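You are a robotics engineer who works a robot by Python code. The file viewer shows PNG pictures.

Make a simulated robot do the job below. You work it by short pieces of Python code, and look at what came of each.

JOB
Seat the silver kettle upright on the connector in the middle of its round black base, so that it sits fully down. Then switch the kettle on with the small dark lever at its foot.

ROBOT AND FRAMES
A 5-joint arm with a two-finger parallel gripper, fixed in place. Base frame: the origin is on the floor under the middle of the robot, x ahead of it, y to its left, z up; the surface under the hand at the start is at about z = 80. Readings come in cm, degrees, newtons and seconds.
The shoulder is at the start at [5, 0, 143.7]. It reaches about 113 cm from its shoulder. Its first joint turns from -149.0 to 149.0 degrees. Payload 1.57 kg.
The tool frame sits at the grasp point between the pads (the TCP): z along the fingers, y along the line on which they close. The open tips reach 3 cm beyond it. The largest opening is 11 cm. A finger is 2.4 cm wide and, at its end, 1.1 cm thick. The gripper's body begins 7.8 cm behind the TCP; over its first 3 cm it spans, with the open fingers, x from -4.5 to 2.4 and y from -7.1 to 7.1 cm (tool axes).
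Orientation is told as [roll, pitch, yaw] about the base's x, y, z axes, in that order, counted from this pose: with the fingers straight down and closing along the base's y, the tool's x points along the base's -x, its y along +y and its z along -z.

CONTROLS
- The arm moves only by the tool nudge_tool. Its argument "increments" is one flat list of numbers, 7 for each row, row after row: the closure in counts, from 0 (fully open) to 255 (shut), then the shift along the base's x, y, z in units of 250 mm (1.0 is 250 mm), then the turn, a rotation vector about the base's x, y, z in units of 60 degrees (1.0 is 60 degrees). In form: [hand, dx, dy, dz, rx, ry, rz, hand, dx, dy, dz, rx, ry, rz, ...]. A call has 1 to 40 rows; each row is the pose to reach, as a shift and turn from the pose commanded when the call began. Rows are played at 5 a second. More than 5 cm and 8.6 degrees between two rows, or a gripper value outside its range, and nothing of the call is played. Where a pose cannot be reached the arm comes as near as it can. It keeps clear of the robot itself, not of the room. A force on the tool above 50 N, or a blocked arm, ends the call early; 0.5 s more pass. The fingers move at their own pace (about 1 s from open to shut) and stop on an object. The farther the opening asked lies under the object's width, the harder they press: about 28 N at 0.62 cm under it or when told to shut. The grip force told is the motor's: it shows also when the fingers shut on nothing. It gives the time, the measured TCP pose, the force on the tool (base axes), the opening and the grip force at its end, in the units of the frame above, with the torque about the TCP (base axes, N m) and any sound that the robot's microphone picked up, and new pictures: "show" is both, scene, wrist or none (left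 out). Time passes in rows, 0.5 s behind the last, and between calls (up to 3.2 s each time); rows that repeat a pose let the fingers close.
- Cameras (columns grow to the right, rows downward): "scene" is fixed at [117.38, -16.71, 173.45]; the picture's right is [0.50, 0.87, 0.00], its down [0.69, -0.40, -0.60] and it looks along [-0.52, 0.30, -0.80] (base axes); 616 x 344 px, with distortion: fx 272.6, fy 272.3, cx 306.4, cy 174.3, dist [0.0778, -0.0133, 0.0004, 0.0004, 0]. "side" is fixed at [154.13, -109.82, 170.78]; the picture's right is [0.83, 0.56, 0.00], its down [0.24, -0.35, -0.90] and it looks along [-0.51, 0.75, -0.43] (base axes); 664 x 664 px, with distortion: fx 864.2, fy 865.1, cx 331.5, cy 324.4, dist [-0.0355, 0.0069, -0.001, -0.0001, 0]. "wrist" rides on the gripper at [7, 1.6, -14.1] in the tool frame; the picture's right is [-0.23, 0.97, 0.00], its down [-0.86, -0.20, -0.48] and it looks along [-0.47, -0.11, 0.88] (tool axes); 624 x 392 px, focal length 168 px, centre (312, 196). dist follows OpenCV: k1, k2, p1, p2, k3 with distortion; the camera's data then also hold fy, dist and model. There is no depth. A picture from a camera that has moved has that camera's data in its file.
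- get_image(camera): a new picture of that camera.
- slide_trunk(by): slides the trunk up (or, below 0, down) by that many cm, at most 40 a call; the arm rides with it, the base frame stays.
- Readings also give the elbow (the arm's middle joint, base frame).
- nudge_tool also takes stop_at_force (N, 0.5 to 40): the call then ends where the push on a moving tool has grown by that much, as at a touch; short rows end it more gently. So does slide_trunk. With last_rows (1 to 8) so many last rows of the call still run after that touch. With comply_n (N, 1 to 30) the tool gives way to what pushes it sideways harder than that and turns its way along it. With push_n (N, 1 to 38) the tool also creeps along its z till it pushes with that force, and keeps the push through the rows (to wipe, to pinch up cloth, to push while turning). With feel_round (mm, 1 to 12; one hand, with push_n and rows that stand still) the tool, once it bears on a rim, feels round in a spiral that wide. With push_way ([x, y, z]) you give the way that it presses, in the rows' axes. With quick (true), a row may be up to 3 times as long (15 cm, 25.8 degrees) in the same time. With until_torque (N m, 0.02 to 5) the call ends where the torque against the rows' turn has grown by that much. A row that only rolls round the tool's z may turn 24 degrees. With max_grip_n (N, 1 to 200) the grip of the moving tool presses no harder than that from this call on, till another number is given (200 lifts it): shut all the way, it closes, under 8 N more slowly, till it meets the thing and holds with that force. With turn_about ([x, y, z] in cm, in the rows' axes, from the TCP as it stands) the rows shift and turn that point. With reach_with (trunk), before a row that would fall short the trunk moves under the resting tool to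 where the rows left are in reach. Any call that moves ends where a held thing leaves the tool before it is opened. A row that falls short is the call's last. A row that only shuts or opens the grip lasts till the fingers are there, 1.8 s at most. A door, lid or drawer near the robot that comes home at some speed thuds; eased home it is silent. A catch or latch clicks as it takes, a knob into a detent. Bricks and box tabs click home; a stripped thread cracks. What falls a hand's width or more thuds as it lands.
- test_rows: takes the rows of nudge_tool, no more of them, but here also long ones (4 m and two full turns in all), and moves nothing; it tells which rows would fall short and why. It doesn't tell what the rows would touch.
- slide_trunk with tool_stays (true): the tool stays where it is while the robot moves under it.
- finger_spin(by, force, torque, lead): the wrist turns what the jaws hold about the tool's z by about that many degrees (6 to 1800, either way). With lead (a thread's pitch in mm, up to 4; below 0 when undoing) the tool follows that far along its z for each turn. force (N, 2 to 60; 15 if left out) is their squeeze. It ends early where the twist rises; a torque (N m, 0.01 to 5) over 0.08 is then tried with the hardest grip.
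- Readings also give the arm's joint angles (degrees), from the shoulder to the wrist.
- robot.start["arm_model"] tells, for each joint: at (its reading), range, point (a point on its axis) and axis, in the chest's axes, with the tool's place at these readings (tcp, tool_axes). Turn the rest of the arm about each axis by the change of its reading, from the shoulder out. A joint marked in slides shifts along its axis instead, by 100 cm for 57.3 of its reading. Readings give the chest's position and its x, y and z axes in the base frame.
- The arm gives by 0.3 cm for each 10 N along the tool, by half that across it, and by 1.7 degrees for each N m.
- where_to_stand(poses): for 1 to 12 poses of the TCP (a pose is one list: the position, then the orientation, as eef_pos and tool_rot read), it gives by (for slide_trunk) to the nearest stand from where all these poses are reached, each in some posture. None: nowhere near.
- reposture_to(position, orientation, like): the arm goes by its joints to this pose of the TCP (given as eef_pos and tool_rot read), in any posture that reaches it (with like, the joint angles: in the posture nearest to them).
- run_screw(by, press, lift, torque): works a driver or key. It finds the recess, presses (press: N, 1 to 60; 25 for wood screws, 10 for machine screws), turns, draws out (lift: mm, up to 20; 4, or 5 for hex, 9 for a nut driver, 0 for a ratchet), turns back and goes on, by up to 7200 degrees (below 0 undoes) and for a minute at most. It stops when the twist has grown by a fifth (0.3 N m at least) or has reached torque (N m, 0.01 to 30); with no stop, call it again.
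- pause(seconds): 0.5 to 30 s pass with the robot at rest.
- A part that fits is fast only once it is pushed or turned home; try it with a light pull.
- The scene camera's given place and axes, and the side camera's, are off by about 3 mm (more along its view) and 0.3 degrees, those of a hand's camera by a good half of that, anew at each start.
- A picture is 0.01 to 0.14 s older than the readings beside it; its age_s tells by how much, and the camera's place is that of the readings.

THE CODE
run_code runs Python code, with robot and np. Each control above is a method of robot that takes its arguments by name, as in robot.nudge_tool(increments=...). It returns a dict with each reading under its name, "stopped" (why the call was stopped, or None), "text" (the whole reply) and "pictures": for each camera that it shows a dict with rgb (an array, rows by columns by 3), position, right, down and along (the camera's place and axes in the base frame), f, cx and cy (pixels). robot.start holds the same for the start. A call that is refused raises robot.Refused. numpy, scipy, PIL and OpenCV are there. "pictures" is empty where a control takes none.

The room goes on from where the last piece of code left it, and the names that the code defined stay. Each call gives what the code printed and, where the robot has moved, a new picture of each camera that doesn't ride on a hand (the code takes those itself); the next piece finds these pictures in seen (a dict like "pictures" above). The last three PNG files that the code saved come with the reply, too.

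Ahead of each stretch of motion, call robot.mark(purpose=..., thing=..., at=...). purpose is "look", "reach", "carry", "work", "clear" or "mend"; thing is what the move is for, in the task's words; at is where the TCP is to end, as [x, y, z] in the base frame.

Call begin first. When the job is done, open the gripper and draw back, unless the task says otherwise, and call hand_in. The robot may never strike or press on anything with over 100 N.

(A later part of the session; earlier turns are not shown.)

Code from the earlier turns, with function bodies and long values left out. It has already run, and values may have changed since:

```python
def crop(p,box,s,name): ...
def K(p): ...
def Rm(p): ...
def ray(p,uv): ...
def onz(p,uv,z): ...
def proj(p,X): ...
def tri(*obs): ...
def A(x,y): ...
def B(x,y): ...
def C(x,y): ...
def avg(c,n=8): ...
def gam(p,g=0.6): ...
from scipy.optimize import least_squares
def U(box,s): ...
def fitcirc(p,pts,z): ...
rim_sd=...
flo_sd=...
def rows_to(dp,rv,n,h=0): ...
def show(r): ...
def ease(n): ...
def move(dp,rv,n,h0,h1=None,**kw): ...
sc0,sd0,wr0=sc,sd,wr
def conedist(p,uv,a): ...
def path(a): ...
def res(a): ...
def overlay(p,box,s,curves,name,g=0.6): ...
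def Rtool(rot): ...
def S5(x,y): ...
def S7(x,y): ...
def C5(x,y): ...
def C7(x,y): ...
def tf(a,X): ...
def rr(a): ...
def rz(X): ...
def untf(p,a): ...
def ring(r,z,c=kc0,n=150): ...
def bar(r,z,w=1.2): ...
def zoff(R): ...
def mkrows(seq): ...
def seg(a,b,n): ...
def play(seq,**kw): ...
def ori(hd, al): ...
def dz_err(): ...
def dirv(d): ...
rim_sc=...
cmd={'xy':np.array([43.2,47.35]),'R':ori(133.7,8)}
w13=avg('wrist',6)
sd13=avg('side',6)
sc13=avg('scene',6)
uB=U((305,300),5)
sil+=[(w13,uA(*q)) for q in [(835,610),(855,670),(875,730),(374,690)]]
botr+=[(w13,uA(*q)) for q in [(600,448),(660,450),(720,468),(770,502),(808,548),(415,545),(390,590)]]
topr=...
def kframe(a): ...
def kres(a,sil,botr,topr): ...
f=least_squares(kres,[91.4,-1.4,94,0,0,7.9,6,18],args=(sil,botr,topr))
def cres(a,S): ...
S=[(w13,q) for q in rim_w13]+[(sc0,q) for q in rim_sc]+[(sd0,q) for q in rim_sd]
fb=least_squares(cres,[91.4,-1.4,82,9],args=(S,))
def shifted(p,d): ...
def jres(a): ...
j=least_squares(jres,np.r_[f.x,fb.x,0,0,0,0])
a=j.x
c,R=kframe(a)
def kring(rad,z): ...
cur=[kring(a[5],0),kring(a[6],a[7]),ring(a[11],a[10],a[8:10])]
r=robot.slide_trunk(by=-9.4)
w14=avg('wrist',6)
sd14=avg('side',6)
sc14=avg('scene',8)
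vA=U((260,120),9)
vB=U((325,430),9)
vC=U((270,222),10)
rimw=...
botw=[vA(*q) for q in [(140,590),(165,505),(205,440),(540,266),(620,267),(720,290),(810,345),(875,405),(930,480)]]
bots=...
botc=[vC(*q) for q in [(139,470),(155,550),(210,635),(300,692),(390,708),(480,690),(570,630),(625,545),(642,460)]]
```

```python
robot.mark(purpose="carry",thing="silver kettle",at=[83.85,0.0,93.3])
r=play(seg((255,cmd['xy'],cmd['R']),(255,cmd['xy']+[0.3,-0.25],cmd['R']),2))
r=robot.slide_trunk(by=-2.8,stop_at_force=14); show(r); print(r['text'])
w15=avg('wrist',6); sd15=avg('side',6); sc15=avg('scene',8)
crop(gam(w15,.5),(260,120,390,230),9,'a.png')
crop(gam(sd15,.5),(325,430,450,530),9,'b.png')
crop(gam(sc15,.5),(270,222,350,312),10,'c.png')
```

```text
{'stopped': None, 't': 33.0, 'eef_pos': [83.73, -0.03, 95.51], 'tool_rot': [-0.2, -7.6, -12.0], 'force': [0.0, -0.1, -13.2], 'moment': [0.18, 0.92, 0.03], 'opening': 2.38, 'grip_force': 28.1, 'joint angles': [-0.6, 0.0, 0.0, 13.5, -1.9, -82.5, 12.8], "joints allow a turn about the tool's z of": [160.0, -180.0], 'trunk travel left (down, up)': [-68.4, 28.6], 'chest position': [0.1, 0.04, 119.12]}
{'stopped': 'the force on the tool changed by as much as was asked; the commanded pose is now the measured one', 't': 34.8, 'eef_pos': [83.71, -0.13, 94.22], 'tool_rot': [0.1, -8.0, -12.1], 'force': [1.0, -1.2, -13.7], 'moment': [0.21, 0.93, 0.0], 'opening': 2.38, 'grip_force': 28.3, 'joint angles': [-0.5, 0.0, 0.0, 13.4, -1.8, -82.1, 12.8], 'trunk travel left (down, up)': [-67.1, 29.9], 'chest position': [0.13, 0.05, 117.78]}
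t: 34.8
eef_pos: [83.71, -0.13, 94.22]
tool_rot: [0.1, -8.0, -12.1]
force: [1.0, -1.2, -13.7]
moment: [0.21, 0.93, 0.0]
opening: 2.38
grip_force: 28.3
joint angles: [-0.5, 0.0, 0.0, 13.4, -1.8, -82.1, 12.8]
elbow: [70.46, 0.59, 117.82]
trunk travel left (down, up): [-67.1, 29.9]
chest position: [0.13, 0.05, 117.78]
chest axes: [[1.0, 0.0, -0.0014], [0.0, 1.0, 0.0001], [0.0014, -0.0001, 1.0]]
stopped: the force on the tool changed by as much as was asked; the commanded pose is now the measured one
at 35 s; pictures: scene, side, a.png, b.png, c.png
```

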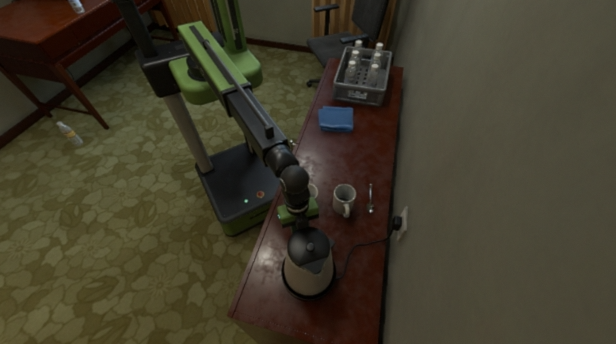

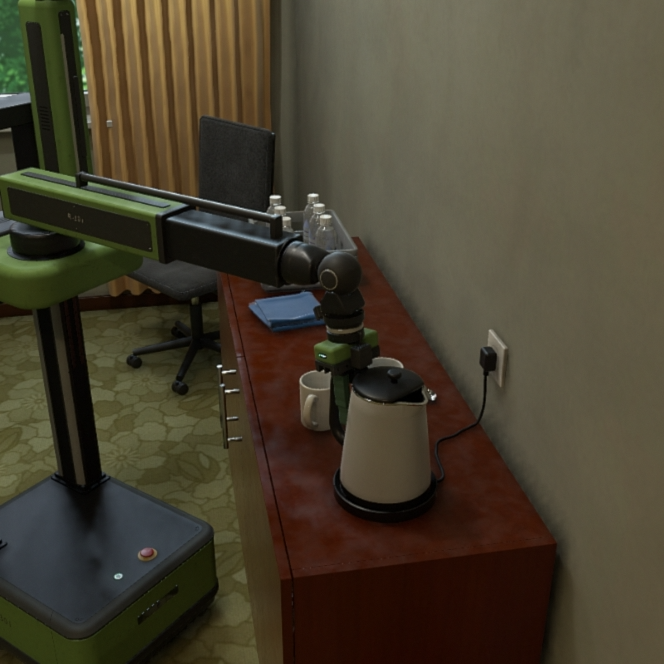

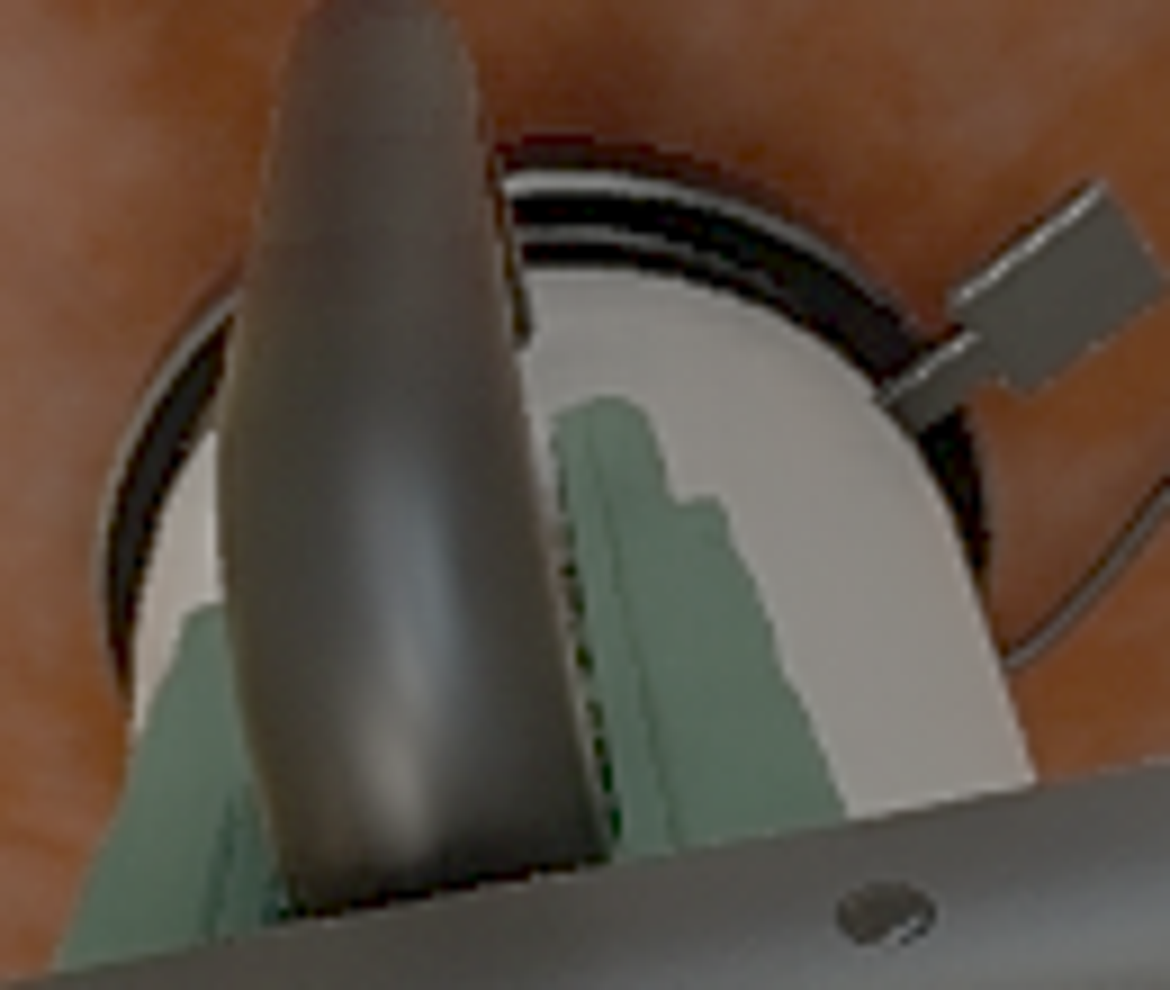

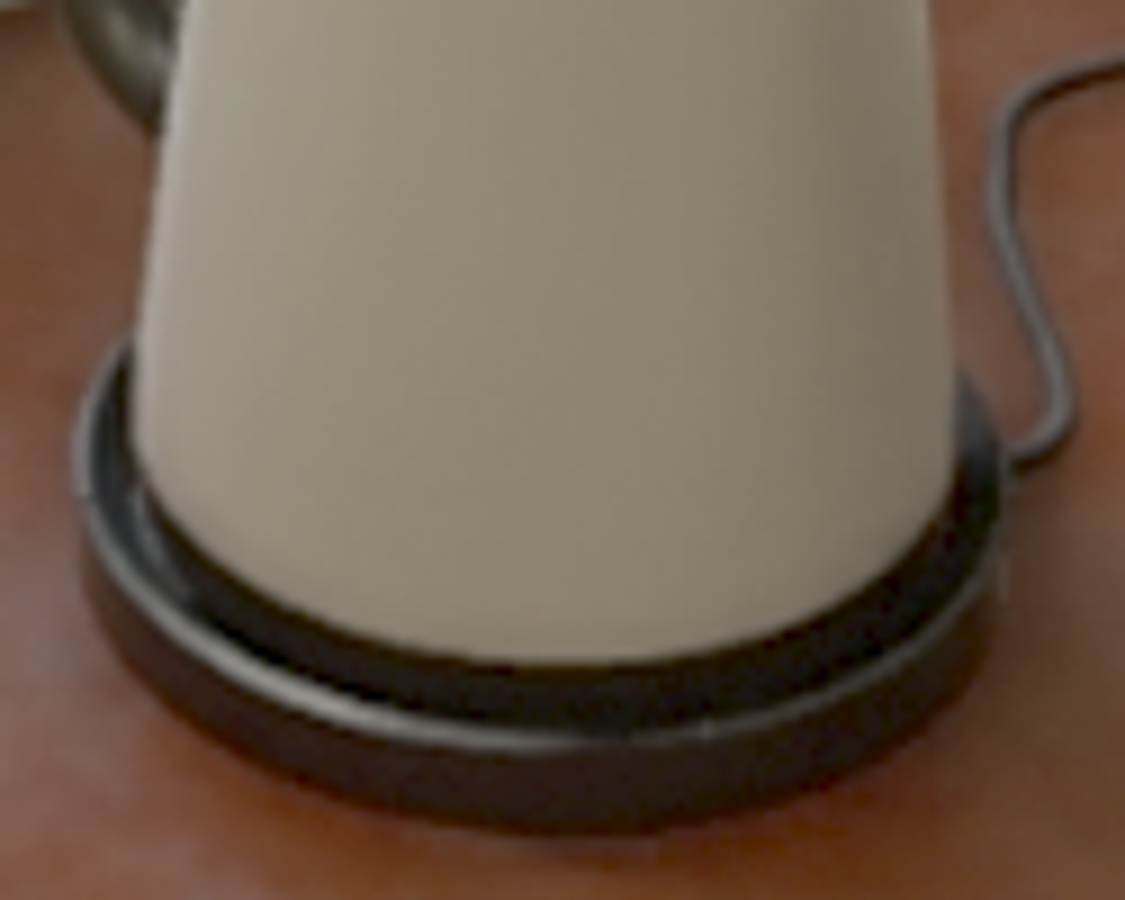

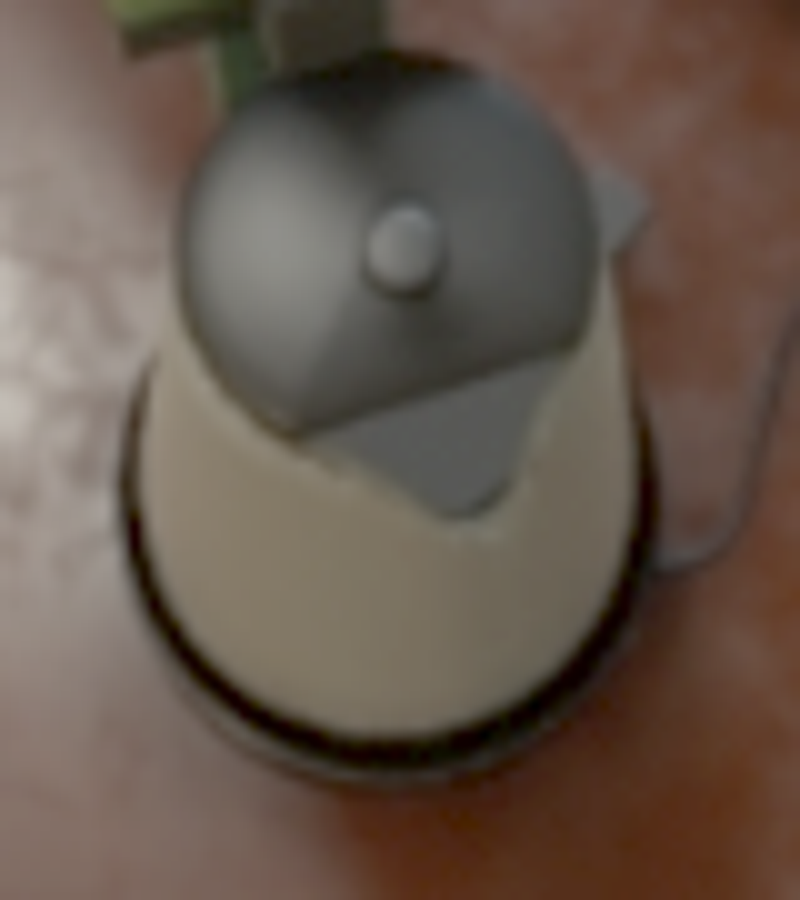

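```python
r=robot.slide_trunk(by=-0.9,stop_at_force=38); print(r['text'])
w15=avg('wrist',6); sd15=avg('side',6); sc15=avg('scene',8)
crop(gam(w15,.5),(260,120,390,230),9,'a.png')
crop(gam(sd15,.5),(325,430,450,530),9,'b.png')
crop(gam(sc15,.5),(270,222,350,312),10,'c.png')
```

```text
t: 36.2
eef_pos: [83.66, -0.02, 93.87]
tool_rot: [0.0, -9.2, -12.1]
force: [-0.7, 0.1, -13.0]
moment: [0.19, 0.86, 0.04]
opening: 2.38
grip_force: 28.1
joint angles: [-0.6, 0.0, 0.0, 13.1, -2.1, -81.0, 12.9]
elbow: [69.85, 0.66, 117.45]
trunk travel left (down, up): [-66.8, 30.2]
chest position: [0.16, -0.06, 117.45]
chest axes: [[1.0, 0.0, -0.0009], [0.0, 1.0, 0.0], [0.0009, 0.0, 1.0]]
stopped: the force on the tool changed by as much as was asked; the commanded pose is now the measured one
at 36 s; pictures: scene, side, a.png, b.png, c.png
```

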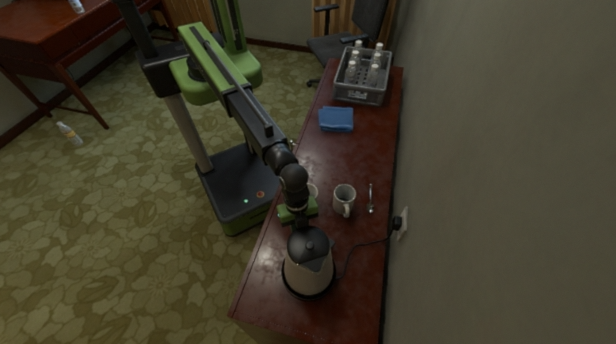

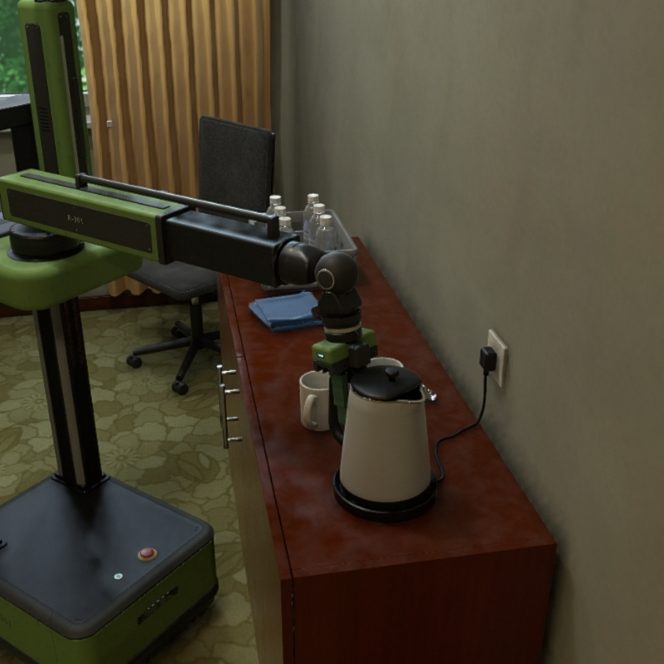

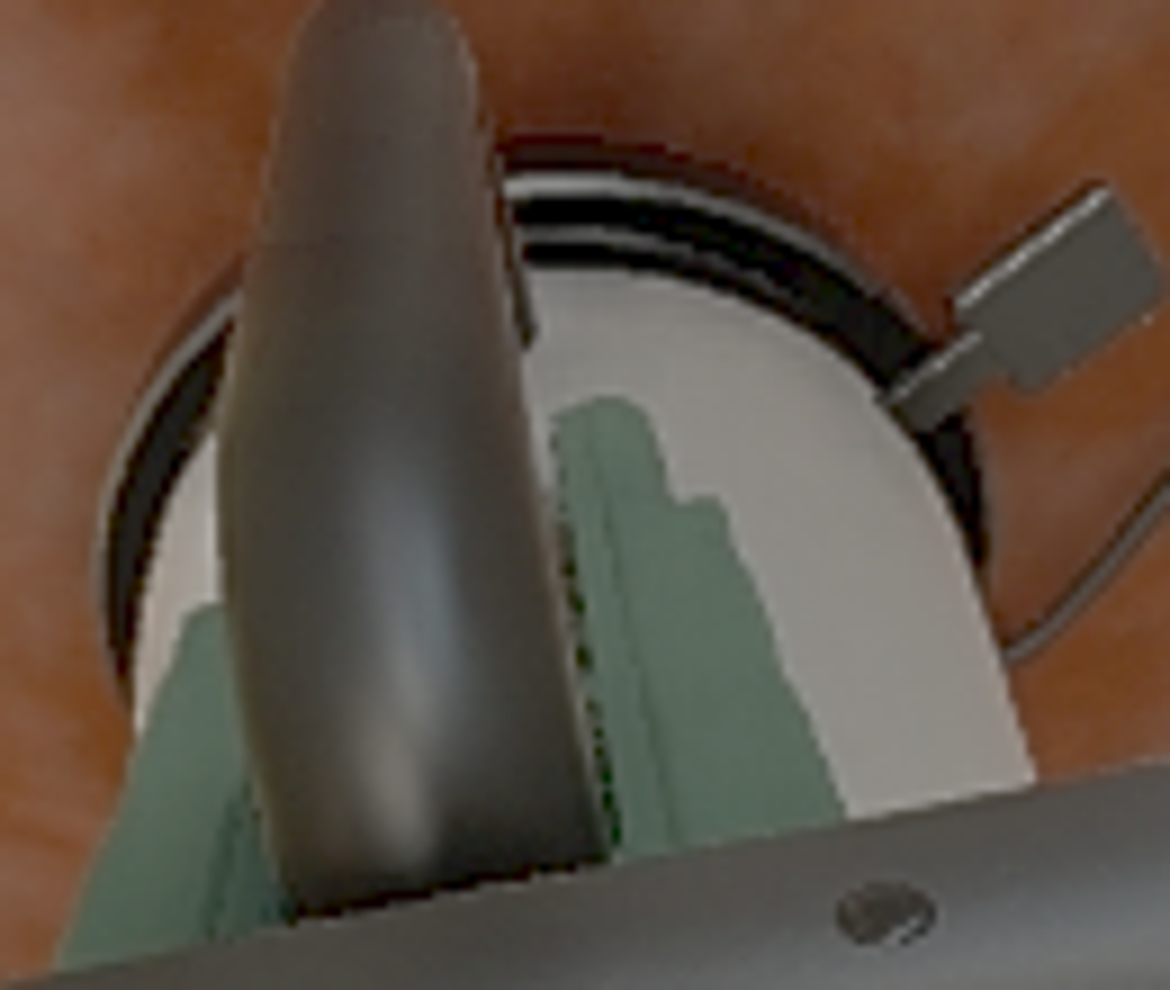

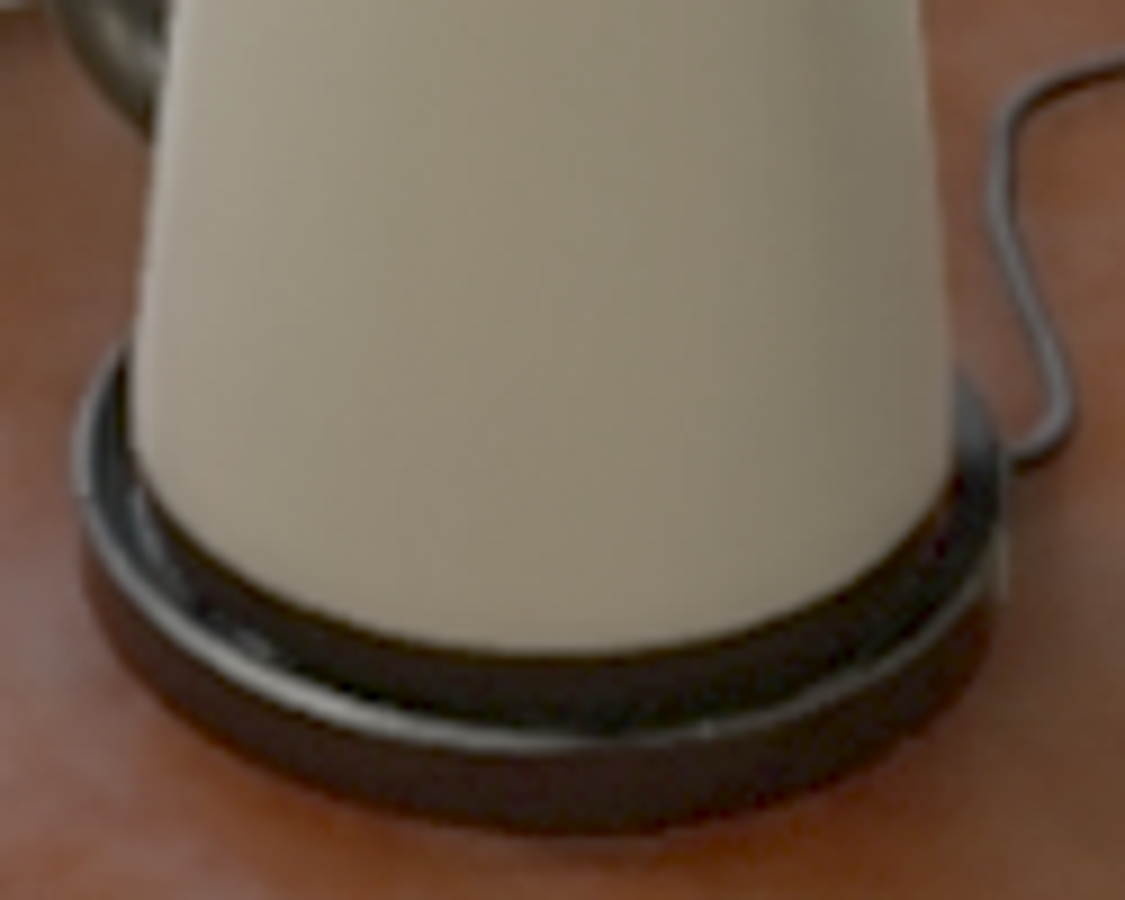

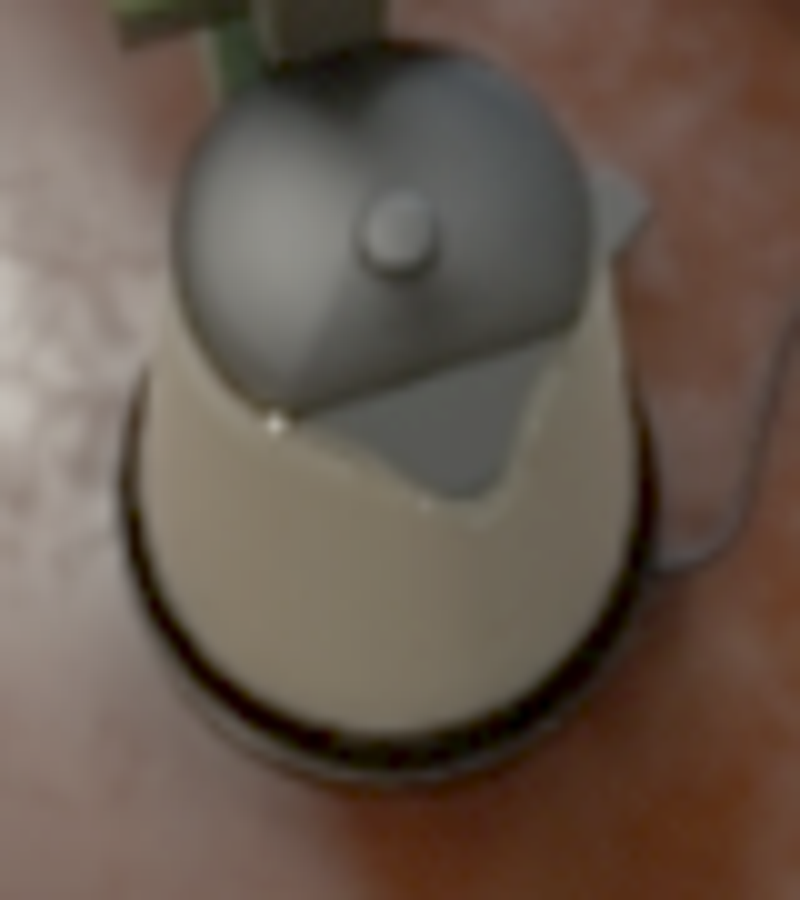

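```python
cmd={'xy':np.array([83.66,-0.02]),'R':ori(168,9.4)}
r=play(seg((255,cmd['xy'],cmd['R']),(255,cmd['xy']-0.2*dirv(168),ori(168,7.7)),3))
w16=avg('wrist',6); sd16=avg('side',6); sc16=avg('scene',8)
crop(gam(w16,.5),(260,120,390,230),9,'a.png')
crop(gam(sd16,.5),(325,430,450,530),9,'b.png')
crop(gam(sc16,.5),(270,222,350,312),10,'c.png')
```

```text
{'stopped': None, 't': 37.1, 'eef_pos': [83.76, 0.06, 93.9], 'tool_rot': [-0.1, -8.3, -11.9], 'force': [0.8, 1.1, -3.3], 'moment': [0.12, 0.59, 0.01], 'opening': 2.38, 'grip_force': 27.7, 'joint angles': [-0.6, 0.0, 0.0, 13.4, -1.9, -81.8, 12.8], "joints allow a turn about the tool's z of": [160.0, -180.0], 'trunk travel left (down, up)': [-66.8, 30.2], 'chest position': [0.07, -0.02, 117.57]}
at 37 s; pictures: scene, side, a.png, b.png, c.png
```

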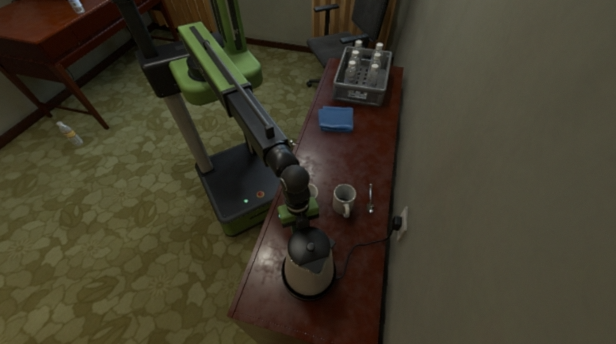

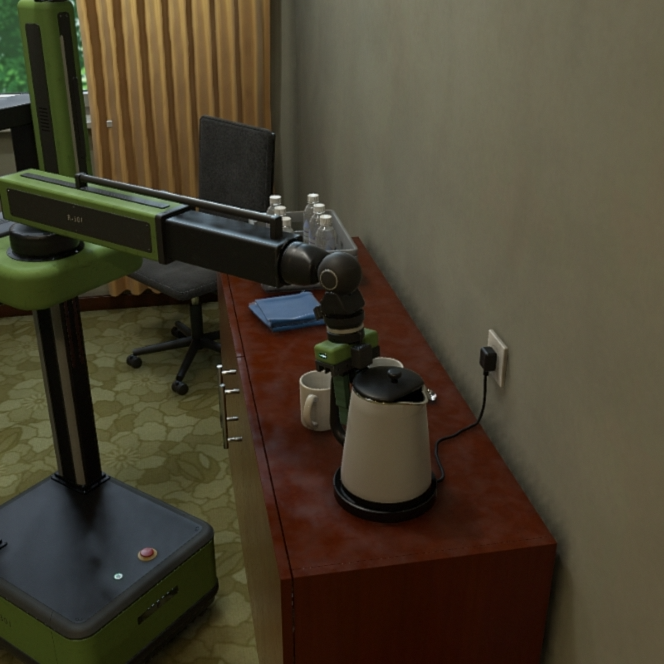

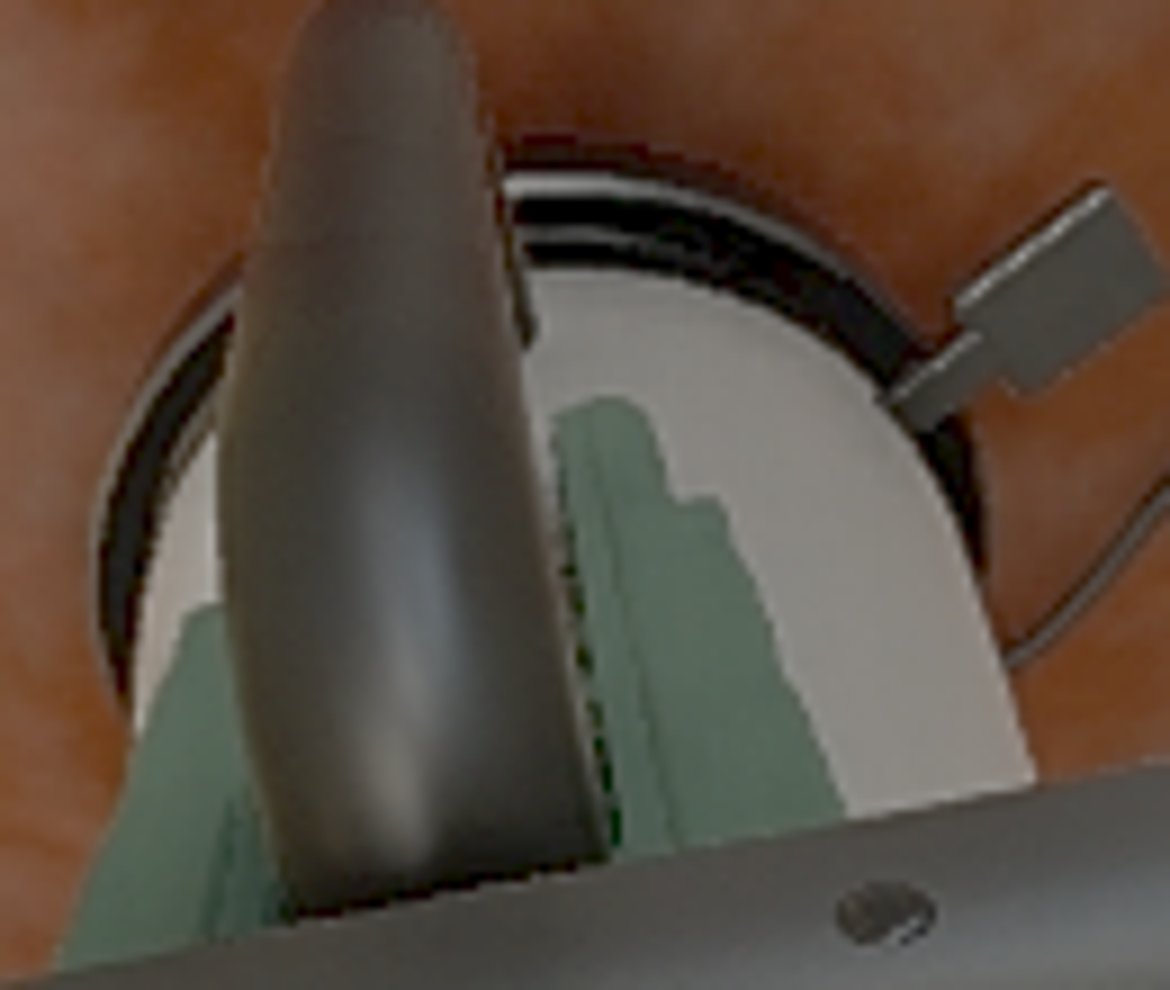

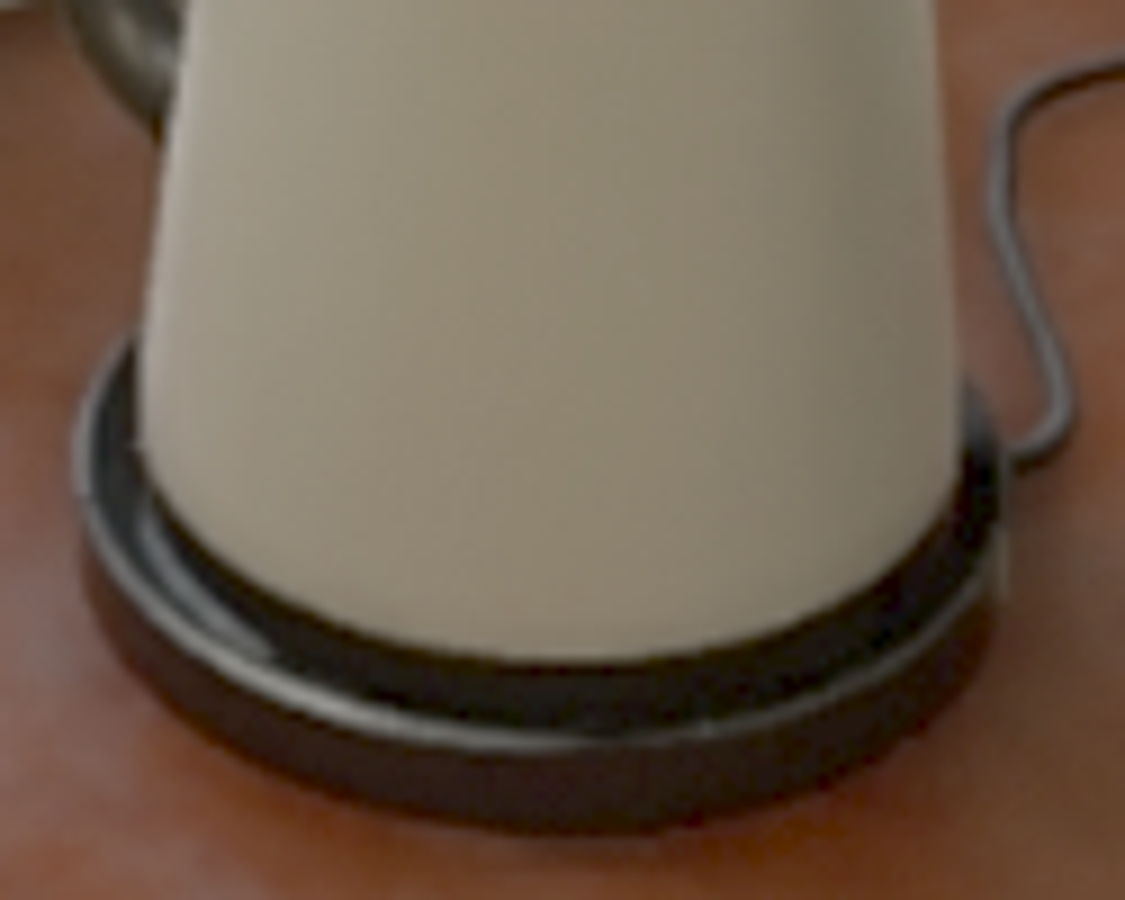

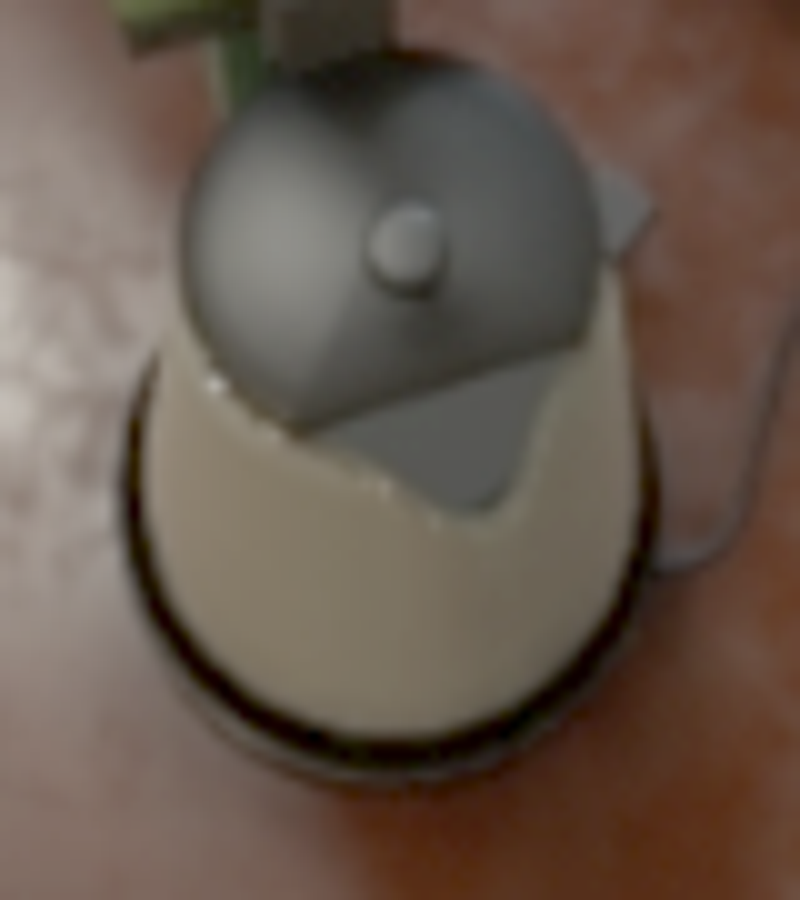

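```python
KC=np.array([91.88,-1.7])
cs=[onz(w16,vA(*q),z) for q,z in [((1100,187),84.2),((1168,285),84.2),((955,303),83.7),((1020,392),83.7)]]
for c_ in cs: d=c_[:2]-KC; print(c_.round(2),np.linalg.norm(d).round(2),np.degrees(np.arctan2(d[1],d[0])).round(1))
d=np.mean(cs,0)[:2]-KC; LA=float(np.degrees(np.arctan2(d[1],d[0]))); print(LA)
rs=[8.2,8.9,10.4,12.5,14.6,16.2,17,17.3,17.2,16.6,15.6,14.5,13.4,12.6,12.2,12.1]
fr=np.array([0,0,0,0,0,0,3,9,16.5,24.5,32.5,40.5,48,54,57,58])/58
hh=[148]*8+[160,180,200,220,240,255,255,255]
seq=[]
for rr_,f_,h_ in zip(rs,fr,hh):
    th=168+(LA-168)*f_; seq.append((h_,KC+rr_*dirv(th),ori(th,7.7+2.3*f_)))
seq[0]=(148,cmd['xy'],cmd['R'])
robot.mark(purpose="clear",thing="silver kettle",at=[float(seq[-1][1][0]),float(seq[-1][1][1]),94.0])
if 104<LA<116: r=play(seq)
w17=avg('wrist',6); sd17=avg('side',6); sc17=avg('scene',8)
crop(gam(w17,.5),(220,100,420,260),6,'a.png')
crop(gam(sd17,.5),(325,430,450,530),9,'b.png')
crop(gam(sc17,.5),(270,202,360,312),9,'c.png')
```

```text
[86.73  9.74 84.2 ] 12.55 114.2
[88.79 10.43 84.2 ] 12.52 104.3
[87.86  7.34 83.7 ] 9.9 113.9
[89.92  7.96 83.7 ] 9.86 101.5
108.59810464905813
{'stopped': None, 't': 38.8, 'eef_pos': [83.45, 0.18, 93.92], 'tool_rot': [0.1, -7.8, -11.9], 'force': [0.8, -0.2, -0.4], 'moment': [-0.03, -0.02, -0.02], 'opening': 4.59, 'grip_force': 0.1, 'joint angles': [-0.6, 0.0, 0.0, 13.4, -1.6, -82.4, 12.7], 'out of reach, approached as far as the arm can': "row 2 (row 2: the arm can't take that pose from this posture; short by 0.3 cm and 0.0 degrees)", "joints allow a turn about the tool's z of": [160.0, -180.0], 'trunk travel left (down, up)': [-67.0, 30.0], 'chest position': [0.02, -0.02, 117.58]}
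at 39 s; pictures: scene, side, a.png, b.png, c.png
```

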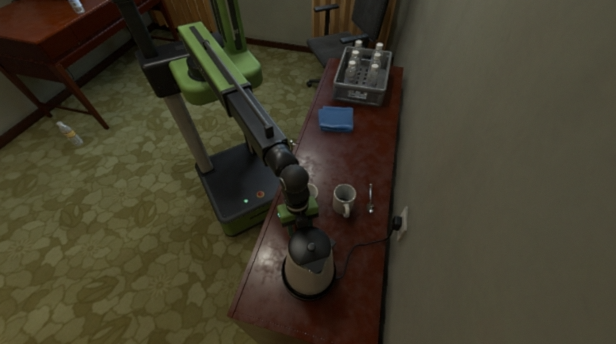

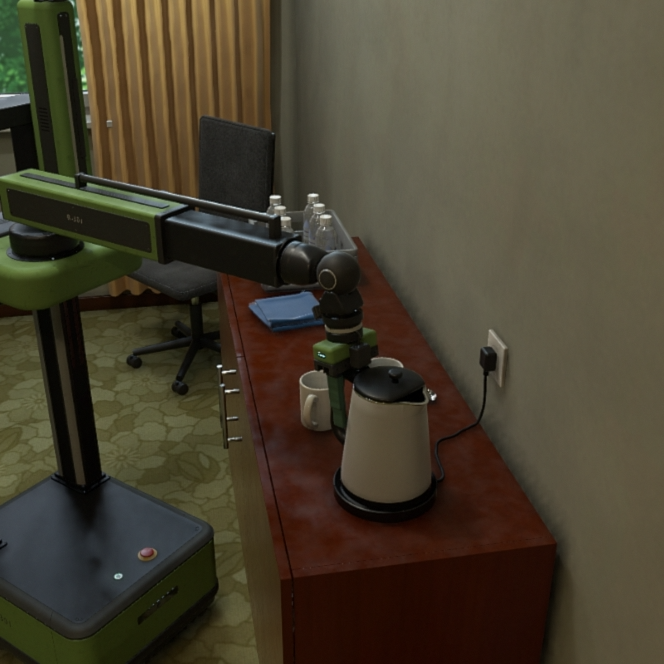

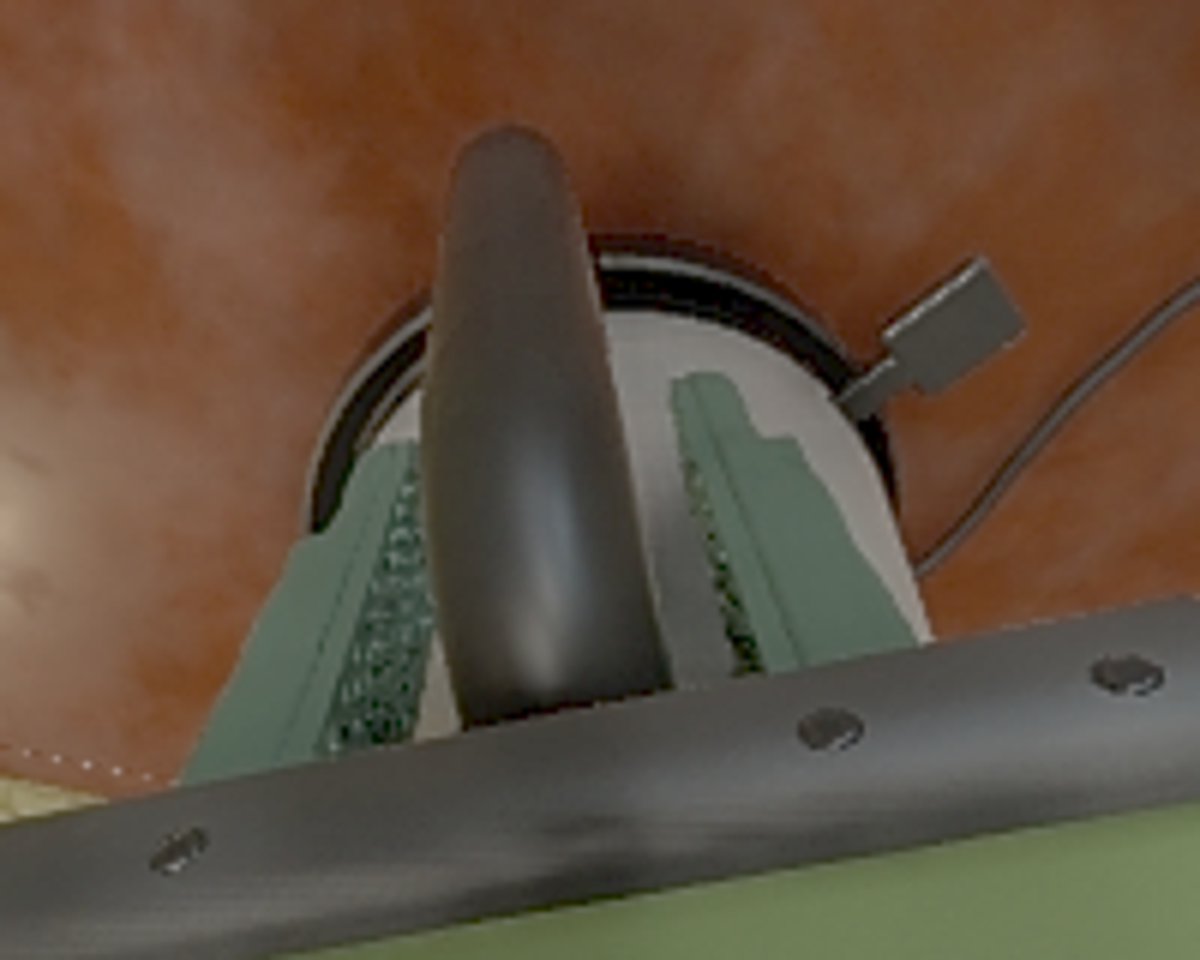

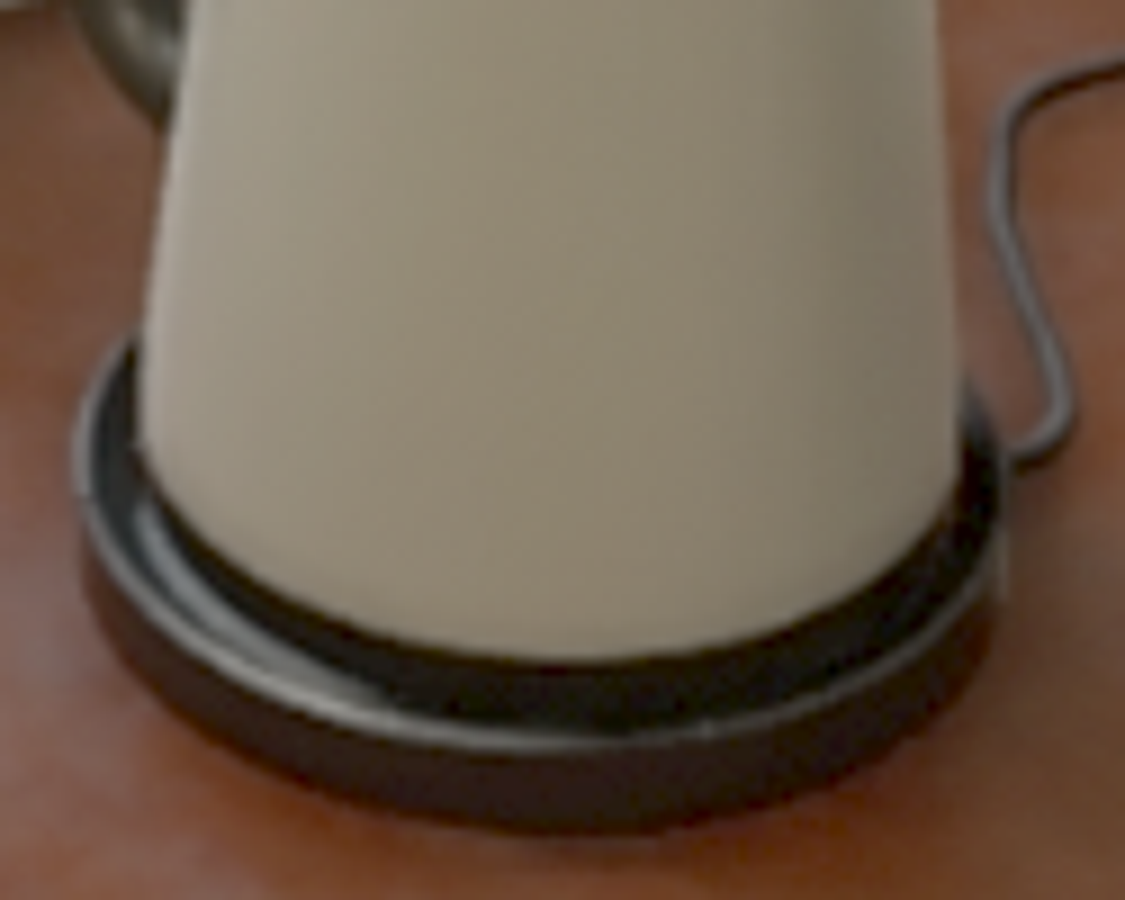

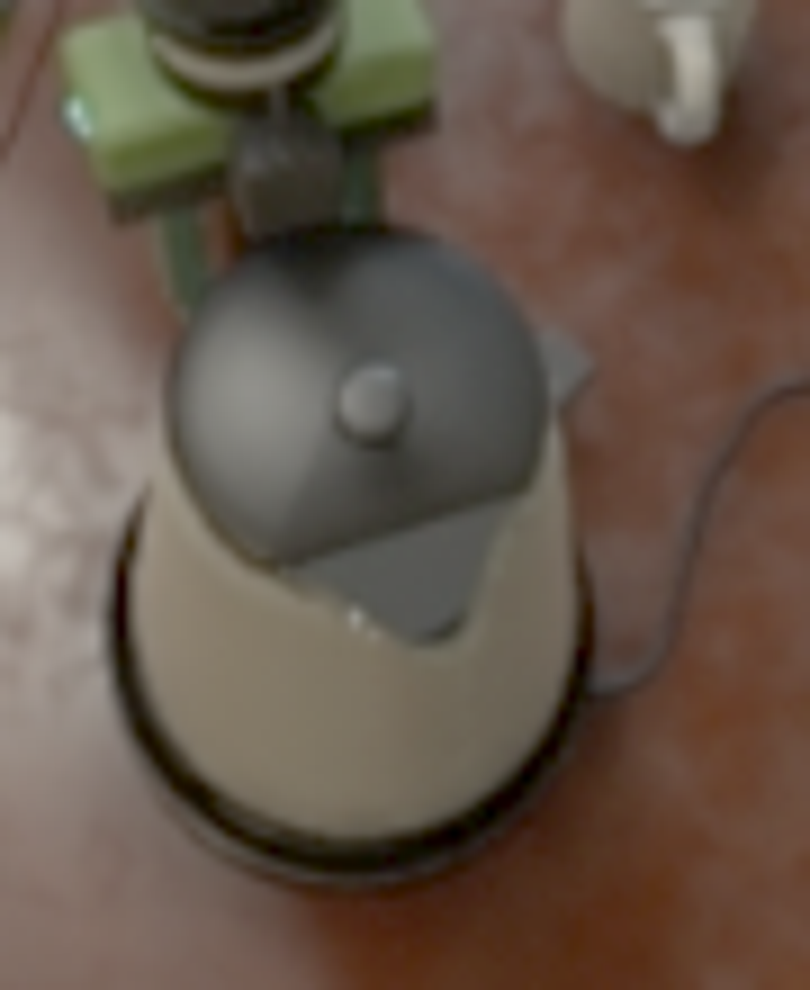

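```python
from scipy.ndimage import map_coordinates
sdS=lambda p: shifted(p,j.x[12:14]); scS=lambda p: shifted(p,j.x[14:16])
foot13=[uB(*q) for q in [(185,680),(230,722),(300,755),(400,770),(500,763),(570,735),(620,690)]]
b13=[q for p,q in botr if p is sd13]
kb=fitcirc(sdS(sd13),b13,93.48); print('steel edge',kb)
for z in (92.0,92.2,92.3,92.4,92.6): print('foot',z,fitcirc(sdS(sd13),foot13,z))
basebot=[vB(*q) for q in [(85,590),(130,670),(220,745),(350,803),(480,828),(600,832),(740,812),(870,755),(960,680),(995,610)]]
print('rim',fitcirc(sdS(sd0),rim_sd,81.67))
for z in (80.6,80.8,81.0,81.2): print('floor',z,fitcirc(sdS(sd0),flo_sd,z))
for z in (79.4,79.6,79.8,80): print('base bottom',z,fitcirc(sdS(sd0),basebot,z))
b17=[vB(*q) for q in [(141,440),(165,505),(240,575),(340,625),(450,653),(570,660),(690,648),(800,612),(890,555),(945,497),(962,440)]]
for z in (82.0,82.2,82.4,82.6,82.8): print('now',z,fitcirc(sdS(sd17),b17,z))
c17=[U((270,202),9)(*q) for q in [(130,620),(145,700),(195,775),(275,825),(360,840),(440,823),(515,770),(562,700),(578,620)]]
print('scene now',fitcirc(scS(sc17),c17,82.5),'rim',fitcirc(scS(sc0),rim_sc,81.67))
crop(np.vstack([gam(sd0,.4)[470:525,328:443],gam(sd17,.4)[470:525,328:443]]),(0,0,115,110),11,'a.png')
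```

```text
steel edge (array([91.52, -1.55,  7.9 ]), np.float64(0.05))
foot 92.0 (array([91.43, -1.38,  7.69]), np.float64(0.07))
foot 92.2 (array([91.59, -1.66,  7.67]), np.float64(0.07))
foot 92.3 (array([91.67, -1.8 ,  7.66]), np.float64(0.07))
foot 92.4 (array([91.75, -1.94,  7.65]), np.float64(0.07))
foot 92.6 (array([91.92, -2.21,  7.63]), np.float64(0.07))
rim (array([91.93, -1.76,  9.07]), np.float64(0.19))
floor 80.6 (array([91.59, -1.28,  7.89]), np.float64(0.08))
floor 80.8 (array([91.73, -1.52,  7.87]), np.float64(0.08))
floor 81.0 (array([91.87, -1.76,  7.85]), np.float64(0.08))
floor 81.2 (array([92.01, -2.01,  7.83]), np.float64(0.08))
base bottom 79.4 (array([91.69, -1.4 ,  8.97]), np.float64(0.07))
base bottom 79.6 (array([91.83, -1.64,  8.95]), np.float64(0.07))
base bottom 79.8 (array([91.97, -1.87,  8.93]), np.float64(0.07))
base bottom 80 (array([92.11, -2.11,  8.91]), np.float64(0.07))
now 82.0 (array([91.3 , -0.66,  8.04]), np.float64(0.12))
now 82.2 (array([91.44, -0.91,  8.02]), np.float64(0.12))
now 82.4 (array([91.59, -1.16,  8.  ]), np.float64(0.12))
now 82.6 (array([91.73, -1.41,  7.98]), np.float64(0.12))
now 82.8 (array([91.87, -1.65,  7.96]), np.float64(0.12))
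scene now (array([91.78, -1.49,  8.2 ]), np.float64(0.06)) rim (array([92.01, -1.75,  9.11]), np.float64(0.17))
at 39 s; pictures: a.png
```

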